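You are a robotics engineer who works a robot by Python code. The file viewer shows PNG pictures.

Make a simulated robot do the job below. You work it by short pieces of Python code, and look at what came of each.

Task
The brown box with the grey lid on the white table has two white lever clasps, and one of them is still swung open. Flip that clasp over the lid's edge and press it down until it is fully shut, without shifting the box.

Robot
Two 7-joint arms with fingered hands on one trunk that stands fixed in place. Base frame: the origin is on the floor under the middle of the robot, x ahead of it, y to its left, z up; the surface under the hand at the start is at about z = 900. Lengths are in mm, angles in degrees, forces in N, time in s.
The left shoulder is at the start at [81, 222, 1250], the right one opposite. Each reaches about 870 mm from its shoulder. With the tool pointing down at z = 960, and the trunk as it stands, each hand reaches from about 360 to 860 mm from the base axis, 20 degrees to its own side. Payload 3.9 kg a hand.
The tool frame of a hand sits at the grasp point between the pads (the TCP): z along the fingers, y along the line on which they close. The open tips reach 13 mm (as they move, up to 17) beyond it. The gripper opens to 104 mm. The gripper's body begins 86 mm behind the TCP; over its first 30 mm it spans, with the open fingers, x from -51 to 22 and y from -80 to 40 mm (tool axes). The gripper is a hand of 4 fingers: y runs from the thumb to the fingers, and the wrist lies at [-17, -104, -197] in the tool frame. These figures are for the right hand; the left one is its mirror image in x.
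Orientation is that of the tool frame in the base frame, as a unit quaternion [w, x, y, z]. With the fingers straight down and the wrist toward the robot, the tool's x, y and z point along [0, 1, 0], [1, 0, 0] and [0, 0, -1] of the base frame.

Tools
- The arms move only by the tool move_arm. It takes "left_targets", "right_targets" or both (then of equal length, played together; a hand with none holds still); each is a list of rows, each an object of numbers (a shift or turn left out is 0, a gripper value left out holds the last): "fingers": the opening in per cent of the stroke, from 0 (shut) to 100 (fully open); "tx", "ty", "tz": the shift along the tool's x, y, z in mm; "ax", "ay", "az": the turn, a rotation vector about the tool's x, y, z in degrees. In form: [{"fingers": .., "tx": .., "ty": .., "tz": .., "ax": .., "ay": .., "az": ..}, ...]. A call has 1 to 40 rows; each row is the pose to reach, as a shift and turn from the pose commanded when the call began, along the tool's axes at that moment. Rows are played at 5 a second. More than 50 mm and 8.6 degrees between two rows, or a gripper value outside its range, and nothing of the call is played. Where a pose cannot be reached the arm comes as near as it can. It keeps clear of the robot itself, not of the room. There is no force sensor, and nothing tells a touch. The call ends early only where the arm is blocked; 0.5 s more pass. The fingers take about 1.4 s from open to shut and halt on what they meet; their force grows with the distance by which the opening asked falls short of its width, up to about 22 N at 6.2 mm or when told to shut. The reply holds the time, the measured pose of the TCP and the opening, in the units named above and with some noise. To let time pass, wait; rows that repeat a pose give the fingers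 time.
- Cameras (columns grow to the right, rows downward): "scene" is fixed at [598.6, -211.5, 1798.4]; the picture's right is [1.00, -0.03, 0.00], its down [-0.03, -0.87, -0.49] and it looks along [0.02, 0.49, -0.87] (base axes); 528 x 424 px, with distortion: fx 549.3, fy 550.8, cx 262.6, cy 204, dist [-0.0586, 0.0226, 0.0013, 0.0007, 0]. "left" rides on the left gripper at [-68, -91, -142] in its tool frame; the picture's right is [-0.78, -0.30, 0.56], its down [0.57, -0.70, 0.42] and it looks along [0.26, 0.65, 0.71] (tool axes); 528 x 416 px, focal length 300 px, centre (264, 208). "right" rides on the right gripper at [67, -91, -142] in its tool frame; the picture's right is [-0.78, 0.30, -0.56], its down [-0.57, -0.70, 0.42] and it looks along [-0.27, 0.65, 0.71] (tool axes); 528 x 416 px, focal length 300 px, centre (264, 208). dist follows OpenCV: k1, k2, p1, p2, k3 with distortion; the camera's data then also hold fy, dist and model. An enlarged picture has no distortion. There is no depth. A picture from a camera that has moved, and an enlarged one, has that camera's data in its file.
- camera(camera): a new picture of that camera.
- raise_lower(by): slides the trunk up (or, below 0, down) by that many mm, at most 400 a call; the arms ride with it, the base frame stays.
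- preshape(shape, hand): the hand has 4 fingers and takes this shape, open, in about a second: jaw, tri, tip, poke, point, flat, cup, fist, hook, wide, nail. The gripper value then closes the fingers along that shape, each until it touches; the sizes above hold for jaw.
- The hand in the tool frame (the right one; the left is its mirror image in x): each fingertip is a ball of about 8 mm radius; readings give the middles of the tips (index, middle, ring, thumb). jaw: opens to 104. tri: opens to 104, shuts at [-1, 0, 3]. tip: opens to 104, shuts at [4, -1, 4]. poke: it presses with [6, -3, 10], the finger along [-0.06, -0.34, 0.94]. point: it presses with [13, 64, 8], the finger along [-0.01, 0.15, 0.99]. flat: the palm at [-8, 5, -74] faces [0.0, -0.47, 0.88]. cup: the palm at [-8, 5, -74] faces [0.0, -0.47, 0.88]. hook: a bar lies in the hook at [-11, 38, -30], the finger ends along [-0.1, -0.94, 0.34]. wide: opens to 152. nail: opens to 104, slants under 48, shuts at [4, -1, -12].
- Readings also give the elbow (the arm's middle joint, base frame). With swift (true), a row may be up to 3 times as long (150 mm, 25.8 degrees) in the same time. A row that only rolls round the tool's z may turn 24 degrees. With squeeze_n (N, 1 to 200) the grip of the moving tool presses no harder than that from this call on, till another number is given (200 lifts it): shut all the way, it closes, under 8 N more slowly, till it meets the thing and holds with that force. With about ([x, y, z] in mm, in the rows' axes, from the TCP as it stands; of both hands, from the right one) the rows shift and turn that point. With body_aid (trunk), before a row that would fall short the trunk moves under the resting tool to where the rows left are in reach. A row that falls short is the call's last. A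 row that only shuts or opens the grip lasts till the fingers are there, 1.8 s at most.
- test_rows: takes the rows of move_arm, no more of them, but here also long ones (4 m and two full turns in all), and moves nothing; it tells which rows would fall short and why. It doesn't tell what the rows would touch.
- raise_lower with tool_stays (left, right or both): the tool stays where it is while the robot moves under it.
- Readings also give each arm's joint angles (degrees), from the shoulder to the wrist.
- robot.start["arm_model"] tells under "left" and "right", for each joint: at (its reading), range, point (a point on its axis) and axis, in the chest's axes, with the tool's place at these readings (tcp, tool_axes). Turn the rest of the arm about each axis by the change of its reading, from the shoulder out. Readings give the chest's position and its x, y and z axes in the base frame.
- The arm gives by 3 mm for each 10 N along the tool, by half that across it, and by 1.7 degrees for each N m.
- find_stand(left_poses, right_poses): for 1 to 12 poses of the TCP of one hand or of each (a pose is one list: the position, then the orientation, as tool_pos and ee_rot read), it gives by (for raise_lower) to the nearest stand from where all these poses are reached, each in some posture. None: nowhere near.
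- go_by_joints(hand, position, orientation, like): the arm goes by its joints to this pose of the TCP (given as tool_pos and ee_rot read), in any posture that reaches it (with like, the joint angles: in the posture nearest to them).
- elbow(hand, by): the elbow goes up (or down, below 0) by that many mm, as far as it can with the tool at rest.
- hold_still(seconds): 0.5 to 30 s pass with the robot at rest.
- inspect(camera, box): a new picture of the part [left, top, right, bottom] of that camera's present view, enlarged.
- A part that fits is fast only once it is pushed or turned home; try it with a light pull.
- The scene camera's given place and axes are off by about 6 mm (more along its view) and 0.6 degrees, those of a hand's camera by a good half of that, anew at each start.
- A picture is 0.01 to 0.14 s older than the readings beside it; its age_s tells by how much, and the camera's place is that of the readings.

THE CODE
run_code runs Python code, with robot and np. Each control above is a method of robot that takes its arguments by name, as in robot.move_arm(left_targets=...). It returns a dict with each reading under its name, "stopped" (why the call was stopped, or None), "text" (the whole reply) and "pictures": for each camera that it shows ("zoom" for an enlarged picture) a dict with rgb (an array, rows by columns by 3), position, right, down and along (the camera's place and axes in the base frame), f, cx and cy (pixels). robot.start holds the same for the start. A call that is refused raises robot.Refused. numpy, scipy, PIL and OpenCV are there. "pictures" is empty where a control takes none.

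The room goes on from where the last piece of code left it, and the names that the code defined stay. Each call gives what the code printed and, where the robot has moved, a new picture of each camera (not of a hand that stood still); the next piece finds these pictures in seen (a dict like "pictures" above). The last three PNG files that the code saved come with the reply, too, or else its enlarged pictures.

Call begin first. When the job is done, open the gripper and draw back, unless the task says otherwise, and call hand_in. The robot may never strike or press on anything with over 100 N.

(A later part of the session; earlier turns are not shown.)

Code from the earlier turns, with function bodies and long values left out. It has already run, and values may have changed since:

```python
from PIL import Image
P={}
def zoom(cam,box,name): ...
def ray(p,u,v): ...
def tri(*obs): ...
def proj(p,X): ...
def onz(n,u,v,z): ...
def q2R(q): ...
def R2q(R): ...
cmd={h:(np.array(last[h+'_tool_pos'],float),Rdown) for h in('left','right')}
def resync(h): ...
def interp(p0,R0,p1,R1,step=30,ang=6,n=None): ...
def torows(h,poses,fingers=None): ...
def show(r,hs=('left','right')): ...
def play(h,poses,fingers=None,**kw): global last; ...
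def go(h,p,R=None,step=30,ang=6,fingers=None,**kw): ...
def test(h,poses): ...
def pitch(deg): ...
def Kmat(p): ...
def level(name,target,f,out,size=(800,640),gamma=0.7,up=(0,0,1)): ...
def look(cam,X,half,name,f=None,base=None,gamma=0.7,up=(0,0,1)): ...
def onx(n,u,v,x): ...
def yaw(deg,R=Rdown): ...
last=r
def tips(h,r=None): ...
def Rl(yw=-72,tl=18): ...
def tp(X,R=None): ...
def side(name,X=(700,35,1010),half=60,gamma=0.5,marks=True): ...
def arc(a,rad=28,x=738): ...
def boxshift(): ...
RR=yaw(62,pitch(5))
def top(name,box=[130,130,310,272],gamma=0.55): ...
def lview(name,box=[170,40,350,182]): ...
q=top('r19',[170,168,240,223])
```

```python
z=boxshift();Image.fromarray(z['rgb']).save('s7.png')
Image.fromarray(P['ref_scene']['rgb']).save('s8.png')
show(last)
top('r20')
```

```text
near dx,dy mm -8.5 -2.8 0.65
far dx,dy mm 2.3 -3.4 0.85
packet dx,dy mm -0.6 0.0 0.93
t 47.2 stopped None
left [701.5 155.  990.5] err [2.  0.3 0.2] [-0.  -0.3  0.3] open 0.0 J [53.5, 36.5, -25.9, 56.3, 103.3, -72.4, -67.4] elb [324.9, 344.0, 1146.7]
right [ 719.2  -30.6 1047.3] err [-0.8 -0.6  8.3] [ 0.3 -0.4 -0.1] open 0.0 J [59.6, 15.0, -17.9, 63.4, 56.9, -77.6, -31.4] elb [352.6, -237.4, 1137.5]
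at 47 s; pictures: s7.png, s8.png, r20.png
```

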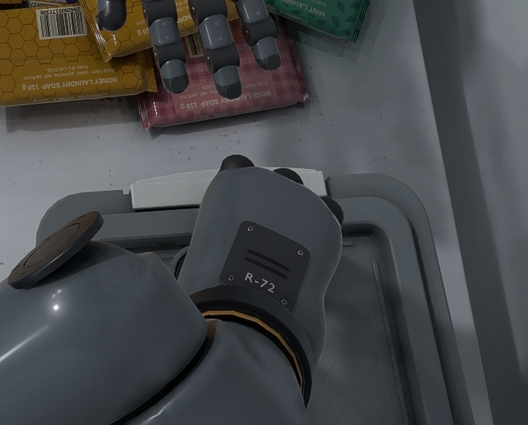

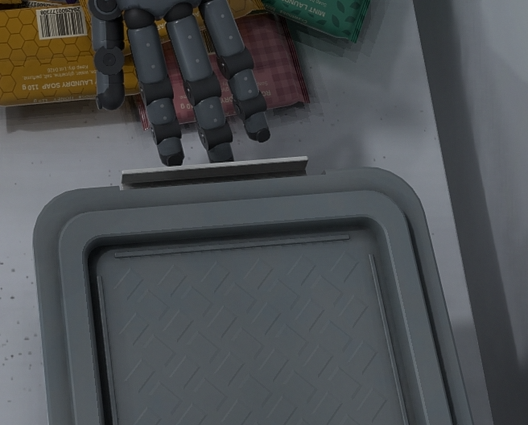

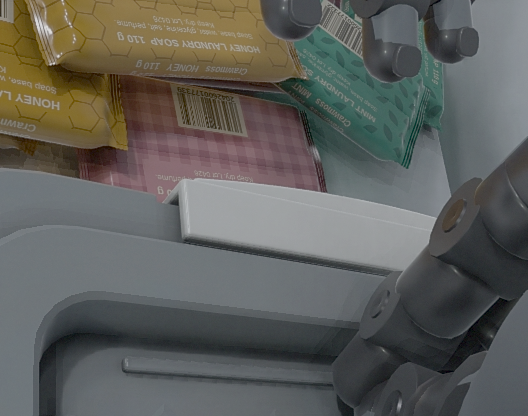

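```python
r=go('left',[660,190,1090],yaw(-50,pitch(25)))
test('left',[(np.array([590,150,1080.]),pitch(45)),(np.array([585,75,1040.]),pitch(55))])
r=go('left',[590,150,1080],pitch(45))
r=go('left',[585,75,1042],pitch(55),step=20)
b=robot.camera(camera='left')['pictures']['left'];P['L9']=b;print(b['position'])
look('left',[685,10,1030],35,'l9',base=b)
```

```text
t 48.7 stopped None
left [ 662.5  189.7 1089.6] err [ 2.5 -0.3 -0.4] [ 0.1 -0.2  0.2] open 0.0 J [35.4, 58.5, -21.6, 101.5, 88.9, -49.3, -21.1] elb [237.7, 449.5, 1145.7]
every row is in reach
left fingertips at the last pose, as now bent (base frame): [[621.0, 58.0, 1130.0], [630.0, 85.0, 1137.0], [622.0, 113.0, 1133.0], [579.0, 33.0, 1113.0]]
t 51.0 stopped None
left [ 590.1  148.2 1080.3] err [ 0.1 -1.8  0.3] [-0.1 -0.2 -0. ] open 0.0 J [3.2, 18.6, -25.8, 124.1, -30.3, -49.9, 44.2] elb [113.9, 303.4, 971.6]
t 52.6 stopped None
left [ 586.9   72.8 1040.7] err [ 1.9 -2.2 -1.3] [-0.1  0.1 -0.1] open 0.0 J [0.1, 12.7, -33.9, 110.3, -65.4, -38.2, 71.4] elb [93.1, 272.0, 962.3]
[ 417.6    7.1 1046.9]
at 53 s; pictures: scene, left, l9.png
```

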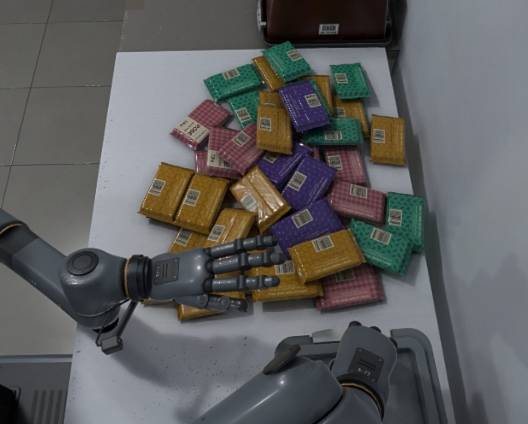

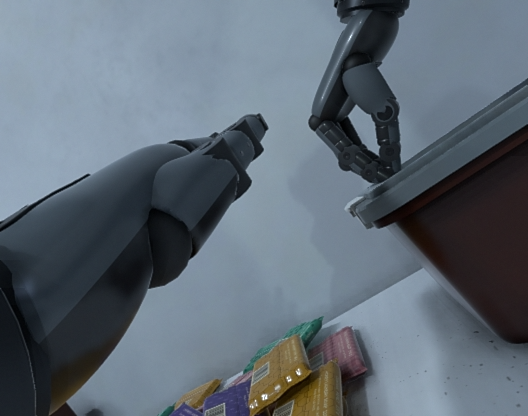

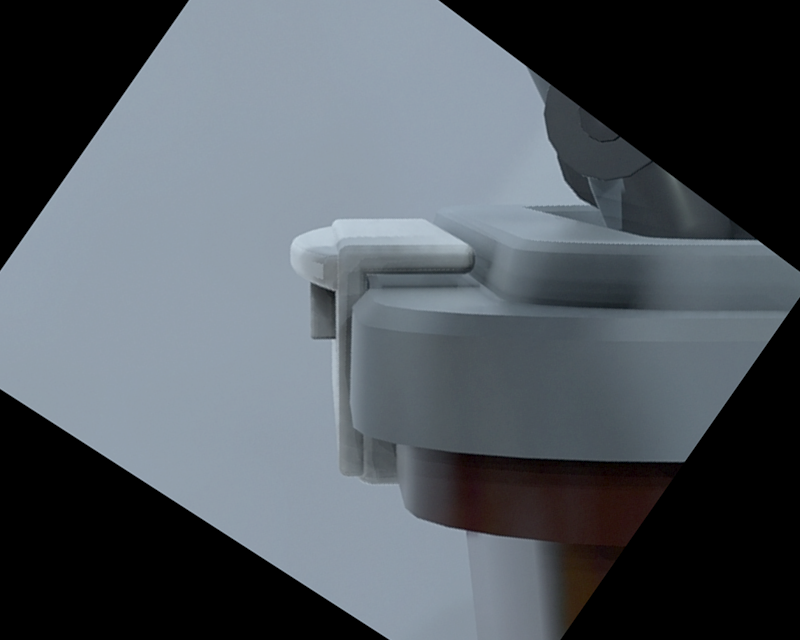

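```python
r=play('right',[(np.array([720,-30,1041.5]),RR),(np.array([719.5,-29,1042.5]),RR),(np.array([719,-27.5,1042.5]),RR),(np.array([718.5,-26.5,1042.5]),RR),(np.array([718.5,-26.5,1042.5]),RR)])
print(last['right_fingertips'])
z=boxshift();Image.fromarray(z['rgb']).save('s9.png')
```

```text
t 53.6 stopped None
right [ 717.4  -27.2 1045.6] err [-1.1 -0.7  3.1] [ 0.2 -0.2 -0.3] open 0.0 J [59.5, 14.9, -18.0, 64.3, 56.5, -78.0, -30.5] elb [350.3, -236.2, 1133.6]
[[7.1, 4.1, 4.0], [-11.1, 3.6, 4.0], [-29.7, 4.6, 0.1], [-1.7, -1.2, 0.7]]
near dx,dy mm -8.5 0.0 0.57
far dx,dy mm 1.1 -1.7 0.94
packet dx,dy mm 8.5 0.0 0.82
at 54 s; pictures: scene, s9.png
```

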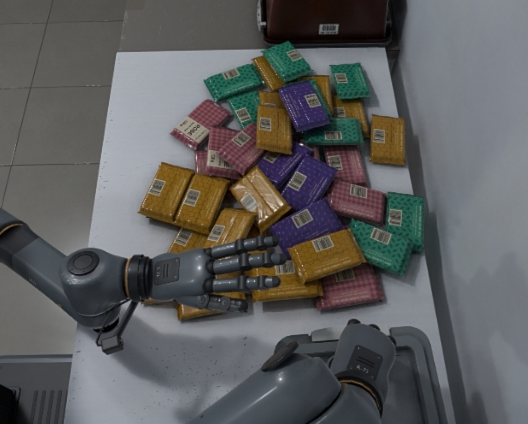

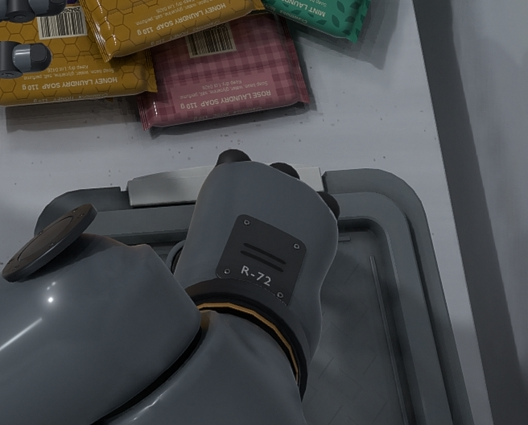

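```python
r=play('right',[(np.array([717.7,-25.2,1042.5]),RR)]*2)
r=play('right',[(np.array([718,-26,1046]),RR),(np.array([718,-28,1051]),RR),(np.array([718,-32,1060]),RR),(np.array([716,-42,1080]),RR),(np.array([712,-60,1110]),RR)])
r=go('right',[610,-180,1170],yaw(20,pitch(15)))
r=go('right',[545,-270,1190],pitch(10),fingers=100)
r=play('right',[cmd['right']]*3,fingers=100)
z=boxshift();Image.fromarray(z['rgb']).save('s10.png')
b=robot.camera(camera='left')['pictures']['left']
look('left',[685,10,1030],35,'l10',base=b)
```

```text
t 54.2 stopped None
right [ 718.3  -27.6 1046.9] err [ 0.6 -2.4  4.4] [ 0.2 -0.2 -0.3] open 0.0 J [59.4, 14.8, -18.1, 64.6, 56.4, -78.0, -30.3] elb [351.9, -233.5, 1134.3]
t 55.8 stopped None
right [ 712.4  -60.3 1109. ] err [ 0.4 -0.3 -1. ] [ 0.2 -0.1 -0.3] open 0.0 J [61.7, 19.3, -14.3, 69.5, 59.2, -85.9, -28.2] elb [354.2, -257.0, 1153.2]
t 58.0 stopped None
right [ 610.2 -180.7 1169.4] err [ 0.2 -0.7 -0.6] [ 0.2  0.  -0.2] open 0.0 J [35.1, 26.8, -5.0, 120.2, 32.9, -93.8, 14.4] elb [270.5, -330.8, 1055.9]
t 59.5 stopped None
right [ 547.2 -268.8 1188.2] err [ 2.2  1.2 -1.8] [ 0.1 -0.2  0.2] open 94.4 J [31.0, 34.8, 1.9, 130.3, 30.8, -108.8, 27.6] elb [248.9, -372.5, 1064.8]
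t 60.3 stopped None
right [ 546.9 -269.1 1188.2] err [ 1.9  0.9 -1.8] [ 0.2 -0.2  0.1] open 94.4 J [31.0, 34.7, 1.9, 130.2, 30.8, -108.8, 27.5] elb [248.3, -372.1, 1066.2]
near dx,dy mm -0.6 0.6 0.91
far dx,dy mm 0.0 0.0 0.96
packet dx,dy mm 8.5 0.0 0.82
at 62 s; pictures: scene, right, s10.png, l10.png
```

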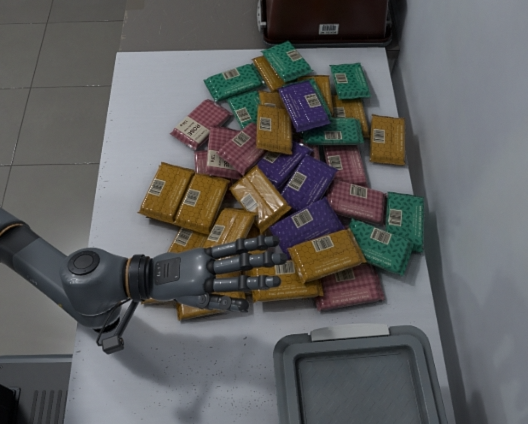

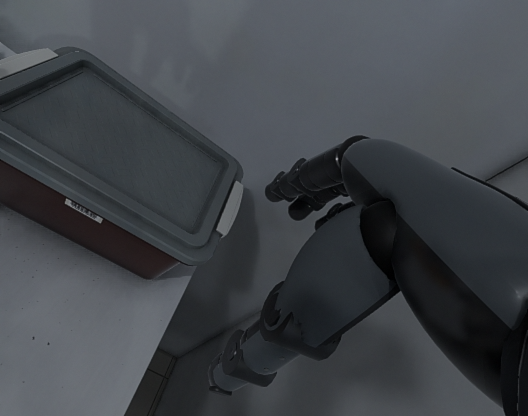

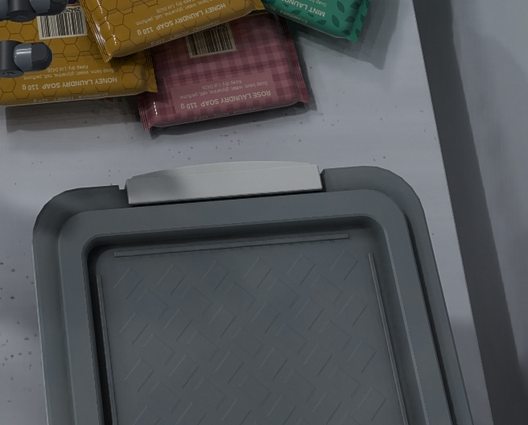

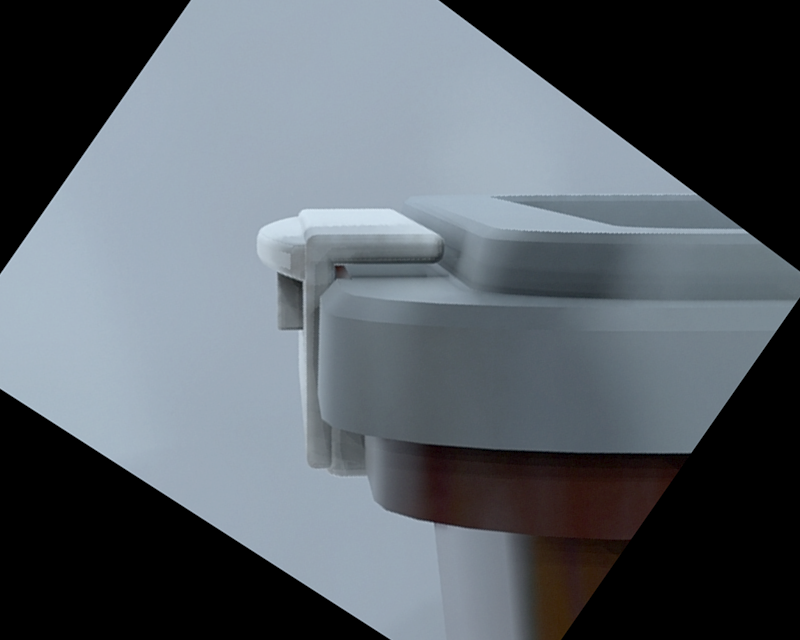

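```python
r=go('left',[570,150,1110],pitch(45))
r=go('left',[530,280,1200],pitch(10))
r=robot.preshape(shape='jaw',hand='left');last=r
r=go('right',[560,-350,1120],pitch(40))
r=go('right',[590,-356,1044],pitch(55),step=20)
b=robot.camera(camera='right')['pictures']['right'];print(b['position'])
q=look('right',[700,-275,1032],35,'r21',base=b,gamma=0.5)
Image.fromarray(q['rgb'][:,::-1]).save('r21.png')
```

```text
t 65.5 stopped None
left [ 573.2  149.8 1111.6] err [ 3.2 -0.2  1.6] [-0.1 -0.2 -0. ] open 0.0 J [4.9, 23.0, -26.8, 130.6, -27.3, -56.8, 44.4] elb [122.0, 323.6, 979.8]
t 67.5 stopped None
left [ 533.5  281.9 1199.4] err [ 3.5  1.9 -0.6] [ 0.  -0.2 -0.2] open 0.0 J [30.7, 35.1, 5.1, 132.0, 32.8, -111.2, 26.3] elb [246.6, 373.5, 1066.8]
t 70.4 stopped None
right [ 559.5 -351.7 1117.6] err [-0.5 -1.7 -2.4] [-0.2  0.1  0.2] open 94.4 J [-3.2, 23.3, 11.4, 135.2, 19.7, -55.9, 9.5] elb [80.6, -346.5, 981.3]
t 72.1 stopped None
right [ 590.2 -354.9 1042.9] err [ 0.2  1.1 -1.1] [-0.3  0.1 -0.2] open 94.4 J [-10.3, 14.3, 6.5, 122.0, 17.9, -20.8, -1.3] elb [41.7, -299.3, 964.8]
[ 420.8 -287.6 1052.5]
at 73 s; pictures: scene, right, left, r21.png
```

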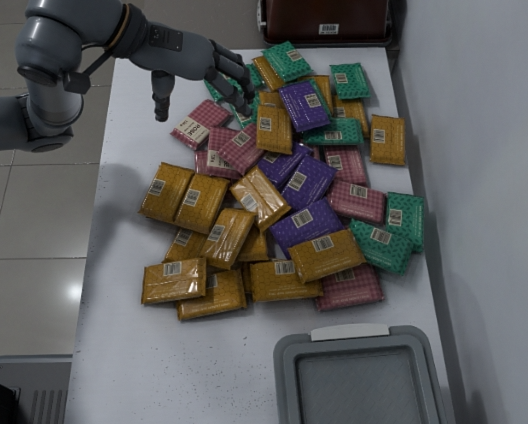

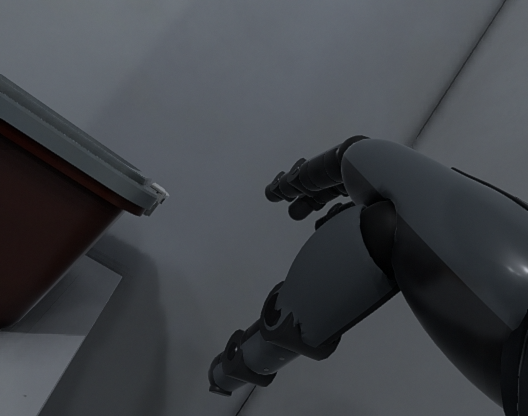

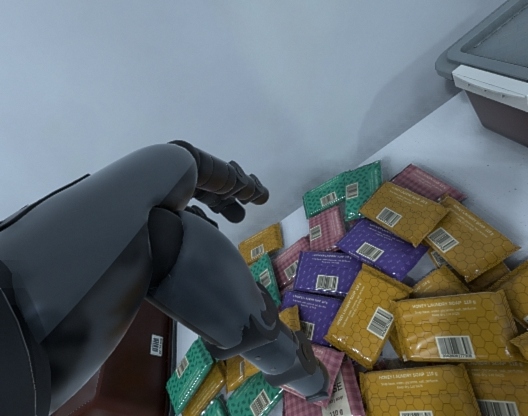

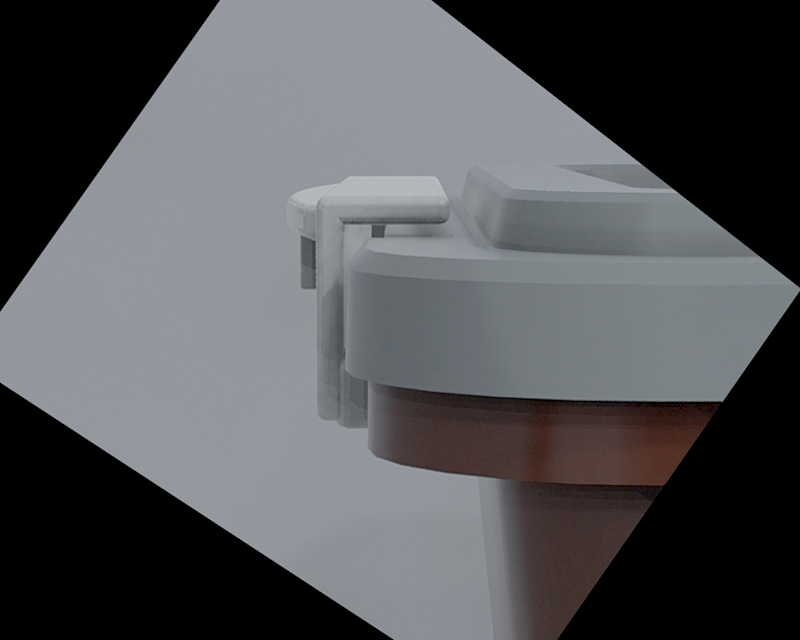

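```python
r=go('right',[540,-350,1130],pitch(35))
r=go('right',[530,-270,1200],pitch(8),fingers=100)
r=robot.hold_still(seconds=2)
z=boxshift();Image.fromarray(z['rgb']).save('s11.png');print(r['left_opening'],r['right_opening'])
```

```text
t 76.2 stopped None
right [ 537.4 -348.2 1127. ] err [-2.6  1.8 -3. ] [ 0.2  0.2 -0.2] open 94.4 J [-2.6, 26.2, 13.0, 139.0, 22.0, -65.4, 12.5] elb [87.1, -356.2, 990.6]
t 77.8 stopped None
right [ 527.  -270.1 1201.6] err [-3.  -0.1  1.6] [-0.1  0.1 -0.2] open 94.4 J [31.6, 42.2, 2.0, 132.5, 39.6, -110.9, 33.9] elb [243.5, -399.0, 1087.8]
near dx,dy mm 0.0 0.6 0.99
far dx,dy mm 0.0 0.0 0.96
packet dx,dy mm -0.6 0.0 0.87
101.2 94.4
at 80 s; pictures: scene, right, s11.png
```

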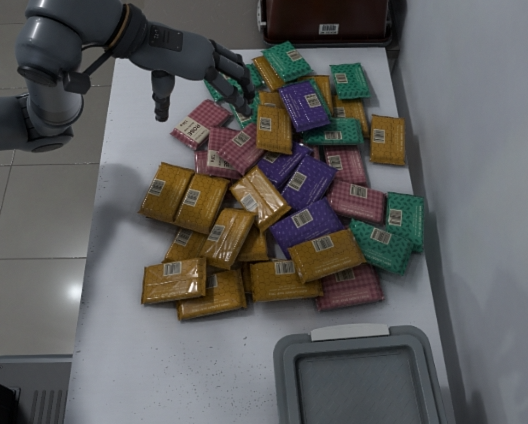

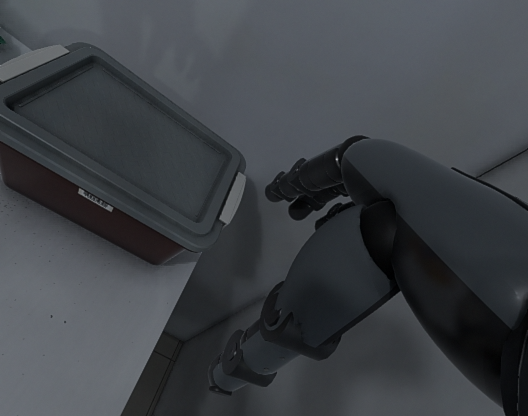

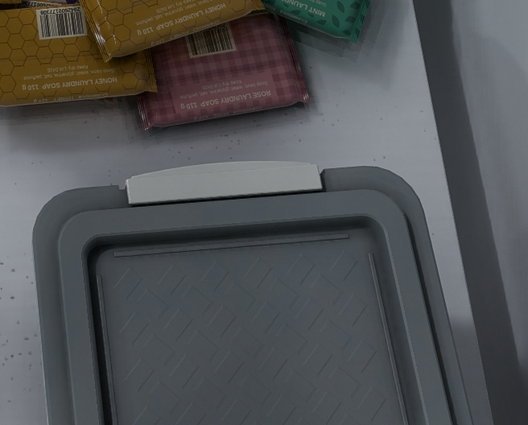

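Request:
hand_in()

```text
Handed in.
```

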